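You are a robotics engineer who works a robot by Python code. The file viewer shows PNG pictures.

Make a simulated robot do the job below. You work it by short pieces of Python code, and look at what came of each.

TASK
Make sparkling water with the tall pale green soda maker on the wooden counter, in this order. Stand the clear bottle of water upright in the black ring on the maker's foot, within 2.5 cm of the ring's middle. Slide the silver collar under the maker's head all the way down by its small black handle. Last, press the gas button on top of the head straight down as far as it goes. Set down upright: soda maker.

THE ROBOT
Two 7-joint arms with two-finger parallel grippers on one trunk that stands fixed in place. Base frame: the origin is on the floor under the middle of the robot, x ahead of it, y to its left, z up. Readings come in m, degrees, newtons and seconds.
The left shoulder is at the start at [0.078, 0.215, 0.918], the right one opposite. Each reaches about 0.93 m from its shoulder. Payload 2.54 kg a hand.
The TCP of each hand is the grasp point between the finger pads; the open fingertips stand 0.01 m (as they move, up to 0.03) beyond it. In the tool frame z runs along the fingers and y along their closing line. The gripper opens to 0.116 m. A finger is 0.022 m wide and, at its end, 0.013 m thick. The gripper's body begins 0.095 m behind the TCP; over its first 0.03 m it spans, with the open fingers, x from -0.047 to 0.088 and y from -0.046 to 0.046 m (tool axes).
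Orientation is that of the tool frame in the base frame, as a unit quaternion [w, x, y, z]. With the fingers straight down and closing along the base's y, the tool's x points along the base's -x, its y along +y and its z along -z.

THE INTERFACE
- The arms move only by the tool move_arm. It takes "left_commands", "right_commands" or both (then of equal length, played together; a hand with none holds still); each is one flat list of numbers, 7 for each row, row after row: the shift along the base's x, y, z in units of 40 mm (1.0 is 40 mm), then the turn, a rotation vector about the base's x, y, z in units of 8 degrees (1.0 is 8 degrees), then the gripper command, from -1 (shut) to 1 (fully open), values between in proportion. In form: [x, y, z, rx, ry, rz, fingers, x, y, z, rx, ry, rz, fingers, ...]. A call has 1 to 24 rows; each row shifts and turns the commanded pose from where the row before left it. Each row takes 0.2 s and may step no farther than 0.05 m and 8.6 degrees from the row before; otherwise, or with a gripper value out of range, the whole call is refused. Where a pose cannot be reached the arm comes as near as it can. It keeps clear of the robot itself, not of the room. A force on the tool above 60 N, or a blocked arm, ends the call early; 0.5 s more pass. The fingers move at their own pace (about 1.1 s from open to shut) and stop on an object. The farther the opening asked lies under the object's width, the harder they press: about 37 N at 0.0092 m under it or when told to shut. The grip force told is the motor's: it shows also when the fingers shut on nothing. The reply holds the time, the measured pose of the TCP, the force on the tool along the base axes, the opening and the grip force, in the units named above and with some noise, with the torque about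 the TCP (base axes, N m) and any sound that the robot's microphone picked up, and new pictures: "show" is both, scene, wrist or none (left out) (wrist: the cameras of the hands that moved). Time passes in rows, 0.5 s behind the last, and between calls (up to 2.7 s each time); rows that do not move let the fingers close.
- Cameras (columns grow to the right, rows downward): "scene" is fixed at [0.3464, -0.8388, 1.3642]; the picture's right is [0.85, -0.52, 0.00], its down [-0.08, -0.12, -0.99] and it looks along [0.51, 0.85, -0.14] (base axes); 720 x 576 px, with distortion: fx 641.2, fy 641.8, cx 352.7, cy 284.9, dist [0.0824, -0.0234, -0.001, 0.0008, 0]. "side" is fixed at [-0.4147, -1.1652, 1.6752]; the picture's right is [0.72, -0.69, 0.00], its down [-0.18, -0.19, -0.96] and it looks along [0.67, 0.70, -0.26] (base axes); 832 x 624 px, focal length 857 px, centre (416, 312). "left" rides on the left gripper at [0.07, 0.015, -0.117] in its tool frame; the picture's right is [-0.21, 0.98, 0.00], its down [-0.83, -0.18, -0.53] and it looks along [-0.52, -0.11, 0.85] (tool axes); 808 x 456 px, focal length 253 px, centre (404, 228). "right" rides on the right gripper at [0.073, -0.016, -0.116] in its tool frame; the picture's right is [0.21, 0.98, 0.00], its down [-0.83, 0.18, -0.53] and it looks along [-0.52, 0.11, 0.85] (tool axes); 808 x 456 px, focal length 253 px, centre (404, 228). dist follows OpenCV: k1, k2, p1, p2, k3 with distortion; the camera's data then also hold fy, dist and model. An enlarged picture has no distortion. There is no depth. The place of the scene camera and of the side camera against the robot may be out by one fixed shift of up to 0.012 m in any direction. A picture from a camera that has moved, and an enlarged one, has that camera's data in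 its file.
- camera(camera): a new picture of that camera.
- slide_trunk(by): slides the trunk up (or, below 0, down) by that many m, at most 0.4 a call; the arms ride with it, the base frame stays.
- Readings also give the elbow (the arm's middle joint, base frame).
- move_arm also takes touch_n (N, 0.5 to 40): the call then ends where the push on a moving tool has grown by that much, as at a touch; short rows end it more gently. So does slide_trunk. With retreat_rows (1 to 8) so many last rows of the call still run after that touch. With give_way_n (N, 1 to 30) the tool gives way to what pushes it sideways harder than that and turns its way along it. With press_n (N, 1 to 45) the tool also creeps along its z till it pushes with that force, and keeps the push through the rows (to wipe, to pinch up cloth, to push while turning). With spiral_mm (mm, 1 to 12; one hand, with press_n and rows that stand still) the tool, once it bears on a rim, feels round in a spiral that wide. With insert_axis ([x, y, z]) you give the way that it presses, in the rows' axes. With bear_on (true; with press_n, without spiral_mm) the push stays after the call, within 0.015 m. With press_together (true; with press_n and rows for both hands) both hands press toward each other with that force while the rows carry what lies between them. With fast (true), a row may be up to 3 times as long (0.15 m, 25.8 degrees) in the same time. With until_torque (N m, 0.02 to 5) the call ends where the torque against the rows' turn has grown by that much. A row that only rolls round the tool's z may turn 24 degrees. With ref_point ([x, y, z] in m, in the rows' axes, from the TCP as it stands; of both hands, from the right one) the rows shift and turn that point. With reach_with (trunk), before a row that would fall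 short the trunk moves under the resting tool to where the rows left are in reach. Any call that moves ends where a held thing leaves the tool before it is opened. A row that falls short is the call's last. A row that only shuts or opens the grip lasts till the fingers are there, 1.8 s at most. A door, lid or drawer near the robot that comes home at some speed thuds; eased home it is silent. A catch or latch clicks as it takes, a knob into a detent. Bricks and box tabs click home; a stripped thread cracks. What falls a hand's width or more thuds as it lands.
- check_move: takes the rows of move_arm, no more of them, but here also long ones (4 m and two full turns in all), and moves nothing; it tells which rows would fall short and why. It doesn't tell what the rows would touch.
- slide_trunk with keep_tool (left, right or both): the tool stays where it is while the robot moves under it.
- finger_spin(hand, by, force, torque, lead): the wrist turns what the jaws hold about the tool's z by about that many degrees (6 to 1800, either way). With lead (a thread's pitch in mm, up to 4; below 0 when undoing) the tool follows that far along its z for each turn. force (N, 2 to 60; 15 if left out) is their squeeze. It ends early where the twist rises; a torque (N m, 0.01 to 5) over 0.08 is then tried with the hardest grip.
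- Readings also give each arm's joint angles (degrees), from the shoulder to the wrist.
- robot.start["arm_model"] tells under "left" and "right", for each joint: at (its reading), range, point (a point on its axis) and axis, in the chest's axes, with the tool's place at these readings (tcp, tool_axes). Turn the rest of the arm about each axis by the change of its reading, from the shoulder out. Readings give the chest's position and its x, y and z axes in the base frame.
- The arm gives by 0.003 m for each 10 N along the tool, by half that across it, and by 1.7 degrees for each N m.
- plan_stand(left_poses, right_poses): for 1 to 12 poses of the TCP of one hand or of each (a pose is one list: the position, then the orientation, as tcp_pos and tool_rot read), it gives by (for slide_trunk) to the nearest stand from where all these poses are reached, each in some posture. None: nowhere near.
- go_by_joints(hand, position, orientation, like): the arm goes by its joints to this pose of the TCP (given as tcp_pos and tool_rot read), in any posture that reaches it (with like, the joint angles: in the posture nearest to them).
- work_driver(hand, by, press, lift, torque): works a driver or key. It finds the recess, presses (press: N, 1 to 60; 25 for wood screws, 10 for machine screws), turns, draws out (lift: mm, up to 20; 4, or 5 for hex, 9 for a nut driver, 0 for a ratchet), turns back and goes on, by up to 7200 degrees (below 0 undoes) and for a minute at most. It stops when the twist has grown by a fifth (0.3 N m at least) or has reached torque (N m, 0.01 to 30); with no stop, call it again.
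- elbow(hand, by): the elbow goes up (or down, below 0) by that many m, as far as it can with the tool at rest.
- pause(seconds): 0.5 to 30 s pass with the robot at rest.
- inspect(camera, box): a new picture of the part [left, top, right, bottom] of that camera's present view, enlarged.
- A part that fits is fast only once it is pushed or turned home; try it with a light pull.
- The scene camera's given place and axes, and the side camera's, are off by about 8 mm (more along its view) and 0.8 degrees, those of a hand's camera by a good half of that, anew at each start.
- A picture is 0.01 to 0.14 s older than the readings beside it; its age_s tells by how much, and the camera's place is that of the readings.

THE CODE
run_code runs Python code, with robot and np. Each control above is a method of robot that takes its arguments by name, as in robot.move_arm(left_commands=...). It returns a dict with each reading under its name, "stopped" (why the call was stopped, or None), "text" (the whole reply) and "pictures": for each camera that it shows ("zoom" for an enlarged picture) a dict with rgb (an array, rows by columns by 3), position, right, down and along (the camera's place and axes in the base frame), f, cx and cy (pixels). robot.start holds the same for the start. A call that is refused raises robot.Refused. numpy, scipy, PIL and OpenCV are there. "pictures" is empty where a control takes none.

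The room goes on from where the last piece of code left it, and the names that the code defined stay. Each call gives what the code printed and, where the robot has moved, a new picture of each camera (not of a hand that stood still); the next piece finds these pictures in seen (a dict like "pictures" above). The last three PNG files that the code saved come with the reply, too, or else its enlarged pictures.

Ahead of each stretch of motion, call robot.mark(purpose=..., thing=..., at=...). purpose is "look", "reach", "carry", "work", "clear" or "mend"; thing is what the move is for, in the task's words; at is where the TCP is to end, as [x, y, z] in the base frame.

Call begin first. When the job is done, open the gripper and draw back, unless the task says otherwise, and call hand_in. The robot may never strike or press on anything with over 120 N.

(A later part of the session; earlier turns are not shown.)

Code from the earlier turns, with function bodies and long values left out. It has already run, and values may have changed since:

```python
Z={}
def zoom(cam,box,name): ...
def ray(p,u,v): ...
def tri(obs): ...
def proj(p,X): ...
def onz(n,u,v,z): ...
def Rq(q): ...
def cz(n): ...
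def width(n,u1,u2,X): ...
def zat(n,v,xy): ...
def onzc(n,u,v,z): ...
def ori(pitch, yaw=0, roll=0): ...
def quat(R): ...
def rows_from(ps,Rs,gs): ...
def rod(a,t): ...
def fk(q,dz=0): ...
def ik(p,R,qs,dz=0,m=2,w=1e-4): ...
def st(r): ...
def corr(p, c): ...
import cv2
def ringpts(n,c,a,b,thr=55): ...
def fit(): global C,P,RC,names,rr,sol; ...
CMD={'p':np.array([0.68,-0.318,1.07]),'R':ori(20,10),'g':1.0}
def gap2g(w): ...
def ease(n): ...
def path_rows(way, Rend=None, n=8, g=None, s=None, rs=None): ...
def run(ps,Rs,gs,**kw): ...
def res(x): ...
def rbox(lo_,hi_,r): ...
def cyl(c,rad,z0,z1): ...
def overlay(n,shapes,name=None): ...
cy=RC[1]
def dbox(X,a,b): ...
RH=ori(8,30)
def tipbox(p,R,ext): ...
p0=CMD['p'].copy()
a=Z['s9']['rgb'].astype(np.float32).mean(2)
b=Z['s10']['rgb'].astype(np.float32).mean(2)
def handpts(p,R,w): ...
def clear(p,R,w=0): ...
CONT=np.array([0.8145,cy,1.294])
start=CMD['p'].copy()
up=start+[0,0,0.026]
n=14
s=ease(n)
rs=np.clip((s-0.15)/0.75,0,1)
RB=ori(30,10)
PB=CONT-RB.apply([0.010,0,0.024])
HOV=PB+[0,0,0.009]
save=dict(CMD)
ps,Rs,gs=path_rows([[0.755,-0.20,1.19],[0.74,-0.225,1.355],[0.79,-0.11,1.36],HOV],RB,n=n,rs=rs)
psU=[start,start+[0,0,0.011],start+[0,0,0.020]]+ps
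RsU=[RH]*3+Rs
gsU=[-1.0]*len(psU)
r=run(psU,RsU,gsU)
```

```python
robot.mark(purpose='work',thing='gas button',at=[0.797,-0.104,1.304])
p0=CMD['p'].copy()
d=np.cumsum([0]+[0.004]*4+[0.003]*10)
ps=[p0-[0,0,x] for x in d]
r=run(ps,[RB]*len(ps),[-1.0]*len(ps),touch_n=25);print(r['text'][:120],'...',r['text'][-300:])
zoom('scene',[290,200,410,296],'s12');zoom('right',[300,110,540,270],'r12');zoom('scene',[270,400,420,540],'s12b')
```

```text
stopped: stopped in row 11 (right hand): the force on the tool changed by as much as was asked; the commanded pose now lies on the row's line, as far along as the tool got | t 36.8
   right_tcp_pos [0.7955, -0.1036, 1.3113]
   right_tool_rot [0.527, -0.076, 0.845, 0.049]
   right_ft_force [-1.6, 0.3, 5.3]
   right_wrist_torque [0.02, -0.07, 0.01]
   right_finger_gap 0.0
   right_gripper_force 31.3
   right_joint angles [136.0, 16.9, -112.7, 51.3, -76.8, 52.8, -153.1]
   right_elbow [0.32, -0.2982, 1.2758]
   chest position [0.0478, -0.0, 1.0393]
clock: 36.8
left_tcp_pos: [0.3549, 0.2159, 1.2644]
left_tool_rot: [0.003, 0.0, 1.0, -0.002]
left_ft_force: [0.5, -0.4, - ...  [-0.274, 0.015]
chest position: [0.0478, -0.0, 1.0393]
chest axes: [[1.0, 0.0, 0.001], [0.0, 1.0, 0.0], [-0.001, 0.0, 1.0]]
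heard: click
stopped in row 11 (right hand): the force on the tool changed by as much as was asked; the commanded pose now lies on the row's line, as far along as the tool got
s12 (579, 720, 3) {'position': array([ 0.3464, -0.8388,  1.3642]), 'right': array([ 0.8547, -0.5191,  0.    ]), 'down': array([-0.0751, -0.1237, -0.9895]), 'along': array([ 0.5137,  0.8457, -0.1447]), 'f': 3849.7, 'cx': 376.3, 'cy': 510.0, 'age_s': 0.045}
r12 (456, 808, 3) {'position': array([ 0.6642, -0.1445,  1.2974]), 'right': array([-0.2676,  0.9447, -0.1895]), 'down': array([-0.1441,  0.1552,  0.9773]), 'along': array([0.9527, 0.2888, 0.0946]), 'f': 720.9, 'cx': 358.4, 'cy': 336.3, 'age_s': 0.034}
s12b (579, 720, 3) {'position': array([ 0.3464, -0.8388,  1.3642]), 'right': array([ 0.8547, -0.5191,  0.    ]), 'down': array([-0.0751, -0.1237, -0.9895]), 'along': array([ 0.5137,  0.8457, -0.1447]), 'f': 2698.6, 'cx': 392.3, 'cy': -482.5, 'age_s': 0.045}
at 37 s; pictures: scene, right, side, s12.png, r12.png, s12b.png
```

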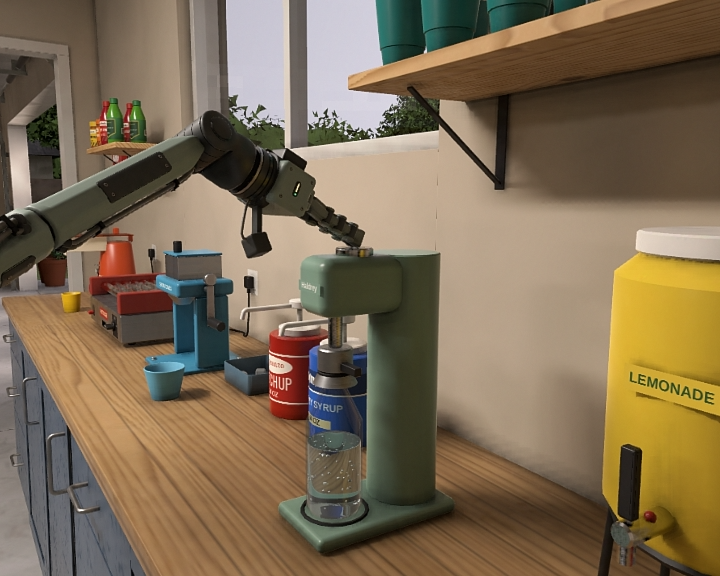

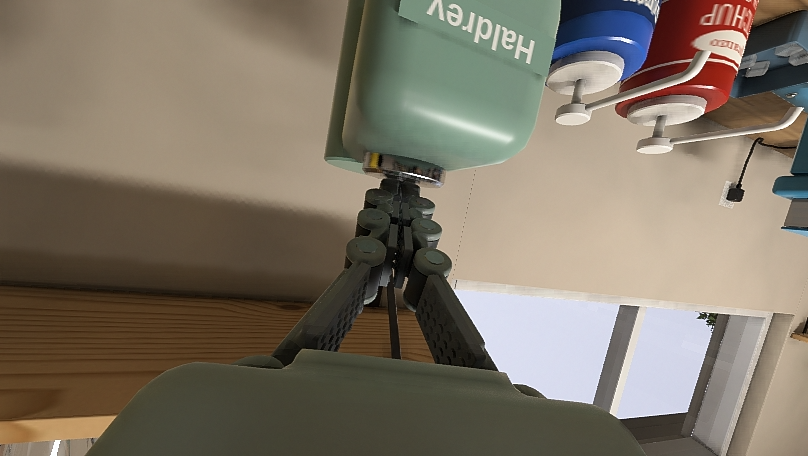

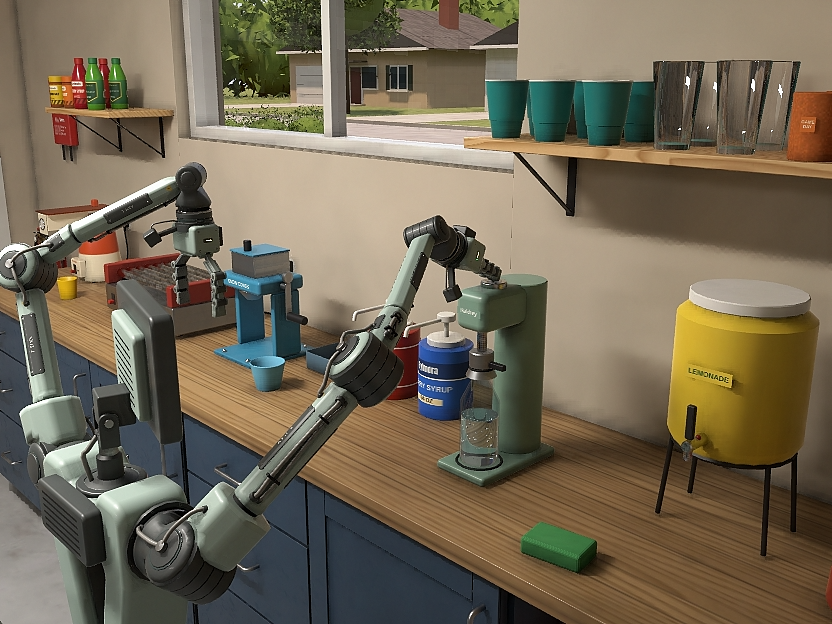

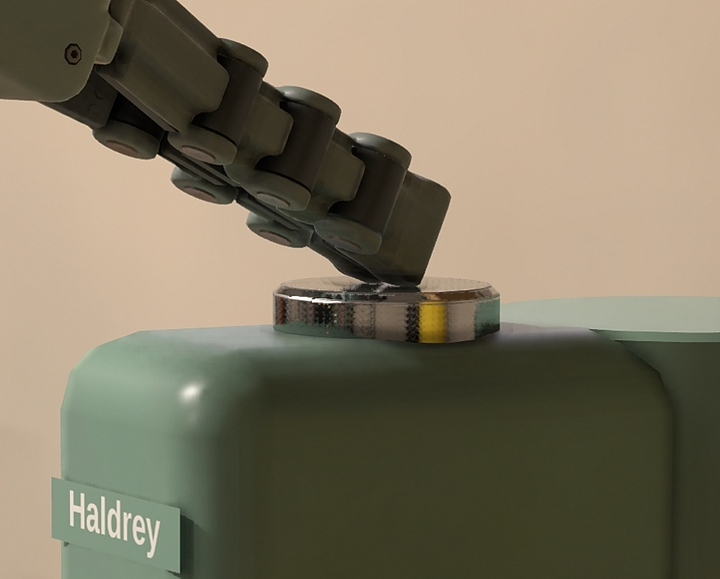

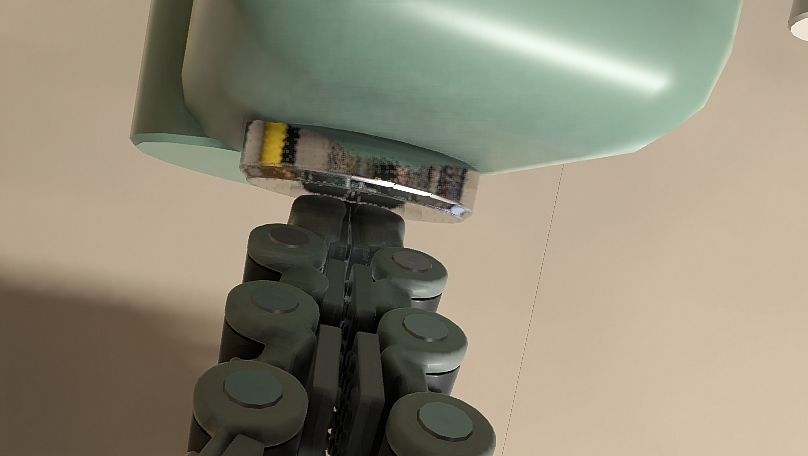

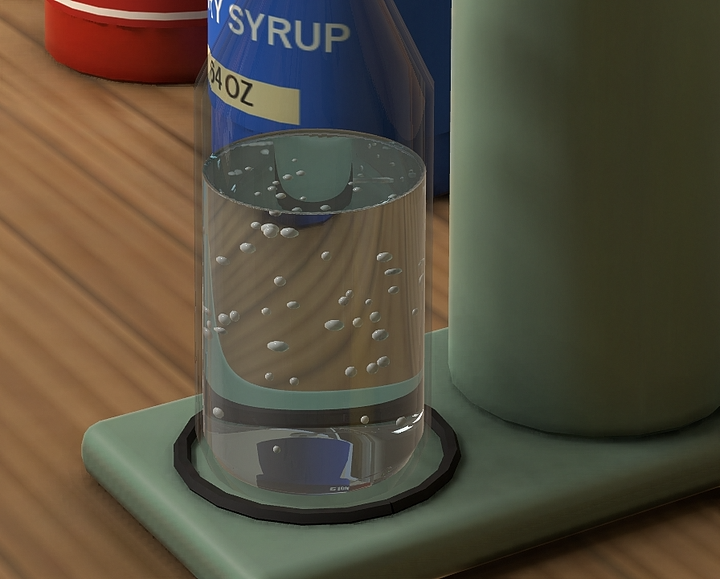

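```python
p0=CMD['p'].copy();END=np.array([0.63,-0.17,1.33])
ps,Rs,gs=path_rows([p0+[0,0,0.045],[0.73,-0.12,1.355],END],n=10)
gs=[-1.0]*4+[-0.6,-0.2,0.2,0.6,1.0,1.0,1.0]
robot.mark(purpose='clear',thing='gas button',at=[float(x) for x in END])
r=run(ps,Rs,gs)
zoom('scene',[245,230,465,560],'s13');zoom('side',[410,265,570,495],'d13');zoom('scene',[270,300,420,450],'s13c')
a=Z['s11c']['rgb'].astype(np.float32).mean(2);b=Z['s13c']['rgb'].astype(np.float32).mean(2)
m=cv2.matchTemplate(b[158:352,234:436],a[170:340,240:430],cv2.TM_CCOEFF_NORMED);iy,ix=np.unravel_index(m.argmax(),m.shape);print('collar shift',ix-6,iy-12,m.max())
```

```text
stopped: None | t 39.3
   right_tcp_pos [0.6339, -0.1726, 1.3278]
   right_tool_rot [0.521, -0.074, 0.849, 0.048]
   right_ft_force [0.5, 0.4, -0.4]
   right_wrist_torque [-0.01, 0.01, -0.01]
   right_finger_gap 0.116
   right_gripper_force 0.1
   right_joint angles [152.9, 40.3, -111.2, 87.4, -81.9, 62.3, -140.3]
   right_elbow [0.2121, -0.4275, 1.2835]
   chest position [0.0473, -0.0007, 1.0375]
s13 (579, 720, 3) {'position': array([ 0.3464, -0.8388,  1.3642]), 'right': array([ 0.8547, -0.5191,  0.    ]), 'down': array([-0.0751, -0.1237, -0.9895]), 'along': array([ 0.5137,  0.8457, -0.1447]), 'f': 1137.2, 'cx': 356.0, 'cy': 97.1, 'age_s': 0.022}
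d13 (624, 832, 3) {'position': array([-0.4147, -1.1652,  1.6752]), 'right': array([ 0.7232, -0.6907,  0.    ]), 'down': array([-0.1821, -0.1906, -0.9646]), 'along': array([ 0.6662,  0.6976, -0.2636]), 'f': 2325.7, 'cx': 215.2, 'cy': 127.5, 'age_s': 0.025}
s13c (579, 720, 3) {'position': array([ 0.3464, -0.8388,  1.3642]), 'right': array([ 0.8547, -0.5191,  0.    ]), 'down': array([-0.0751, -0.1237, -0.9895]), 'along': array([ 0.5137,  0.8457, -0.1447]), 'f': 2487.5, 'cx': 389.7, 'cy': -58.5, 'age_s': 0.022}
collar shift 0 0 0.9991598
at 39 s; pictures: scene, right, side, s13.png, d13.png, s13c.png
```

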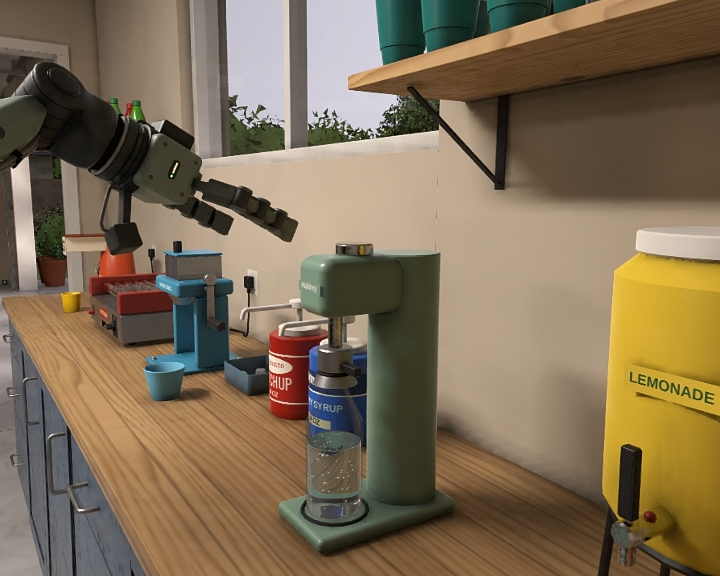

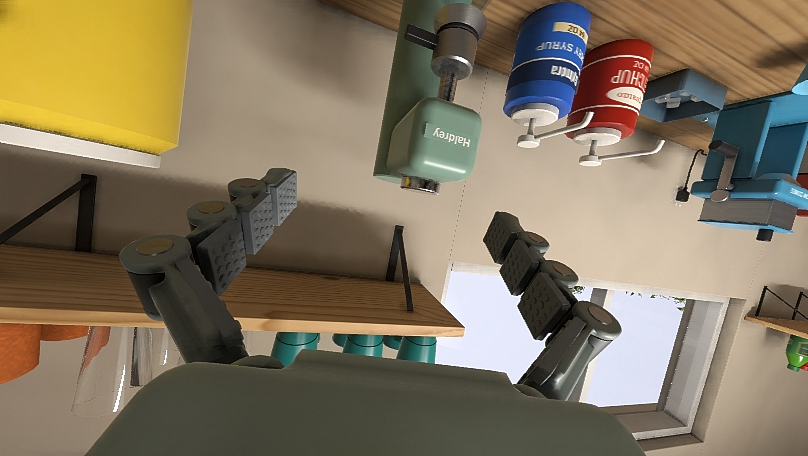

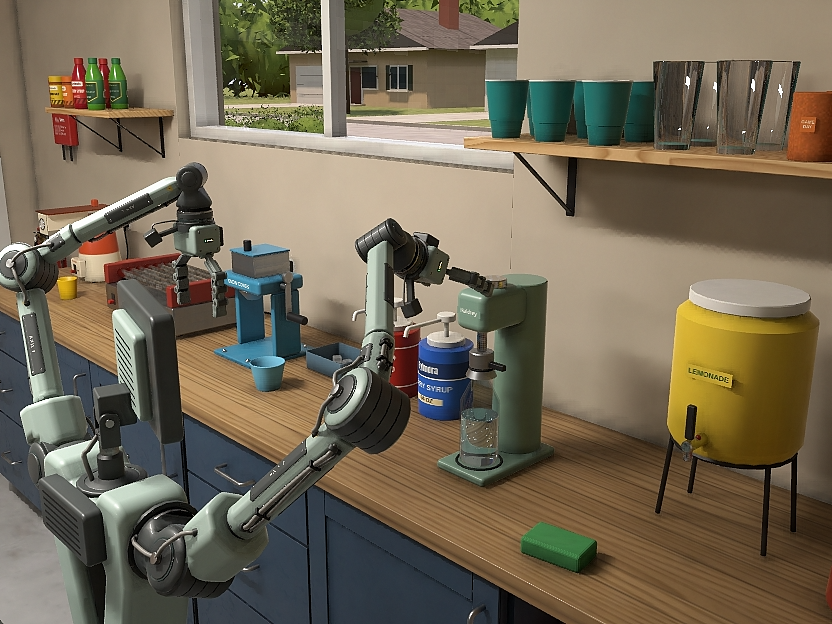

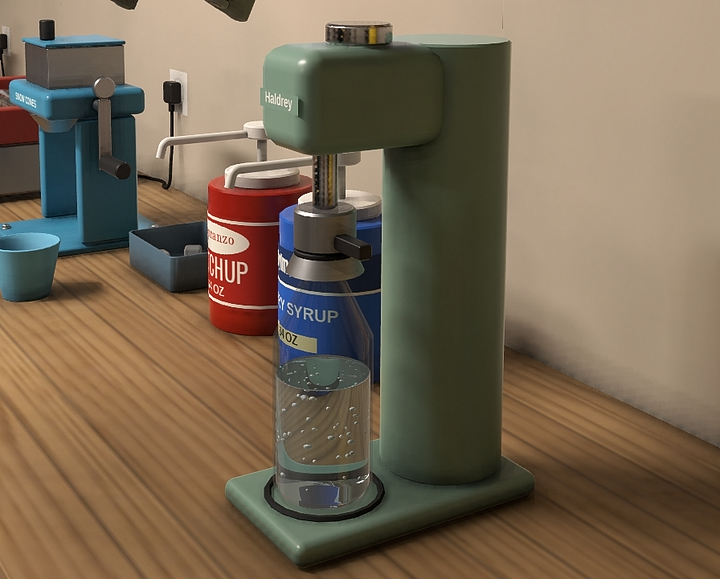

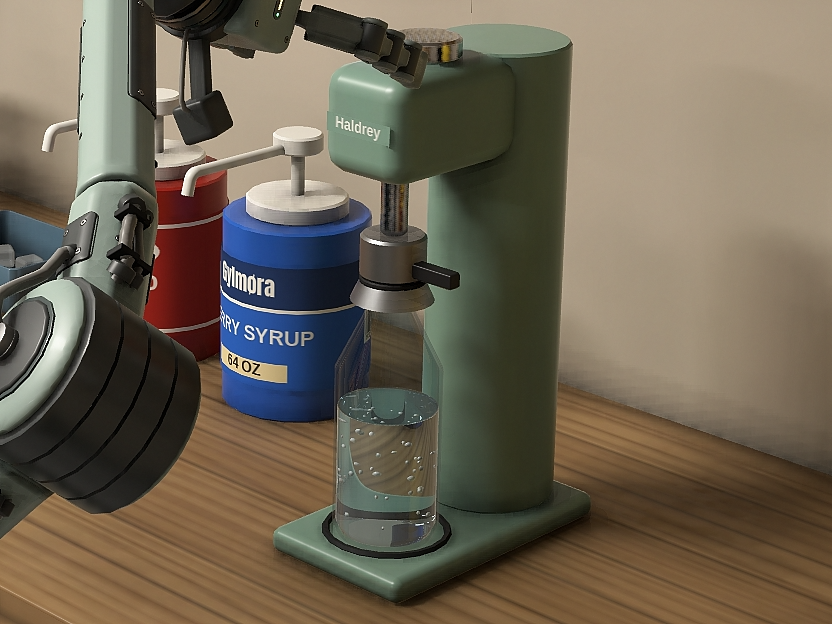

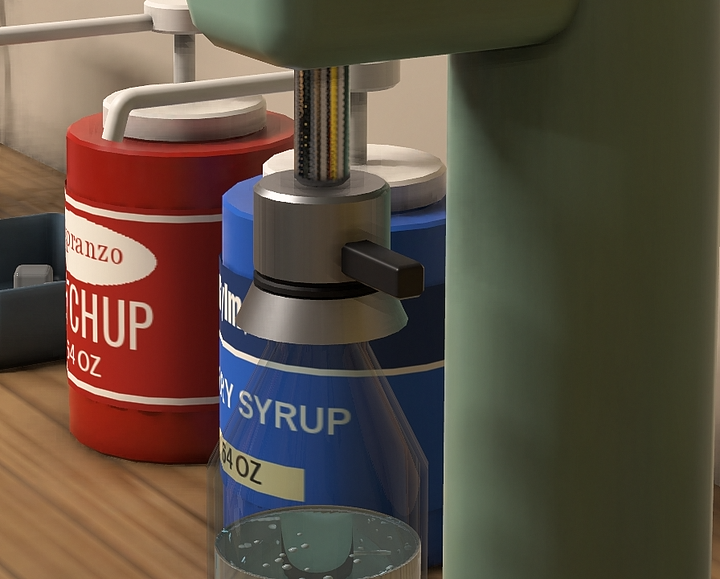

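Request:
hand_in()

```text
Handed in.
```

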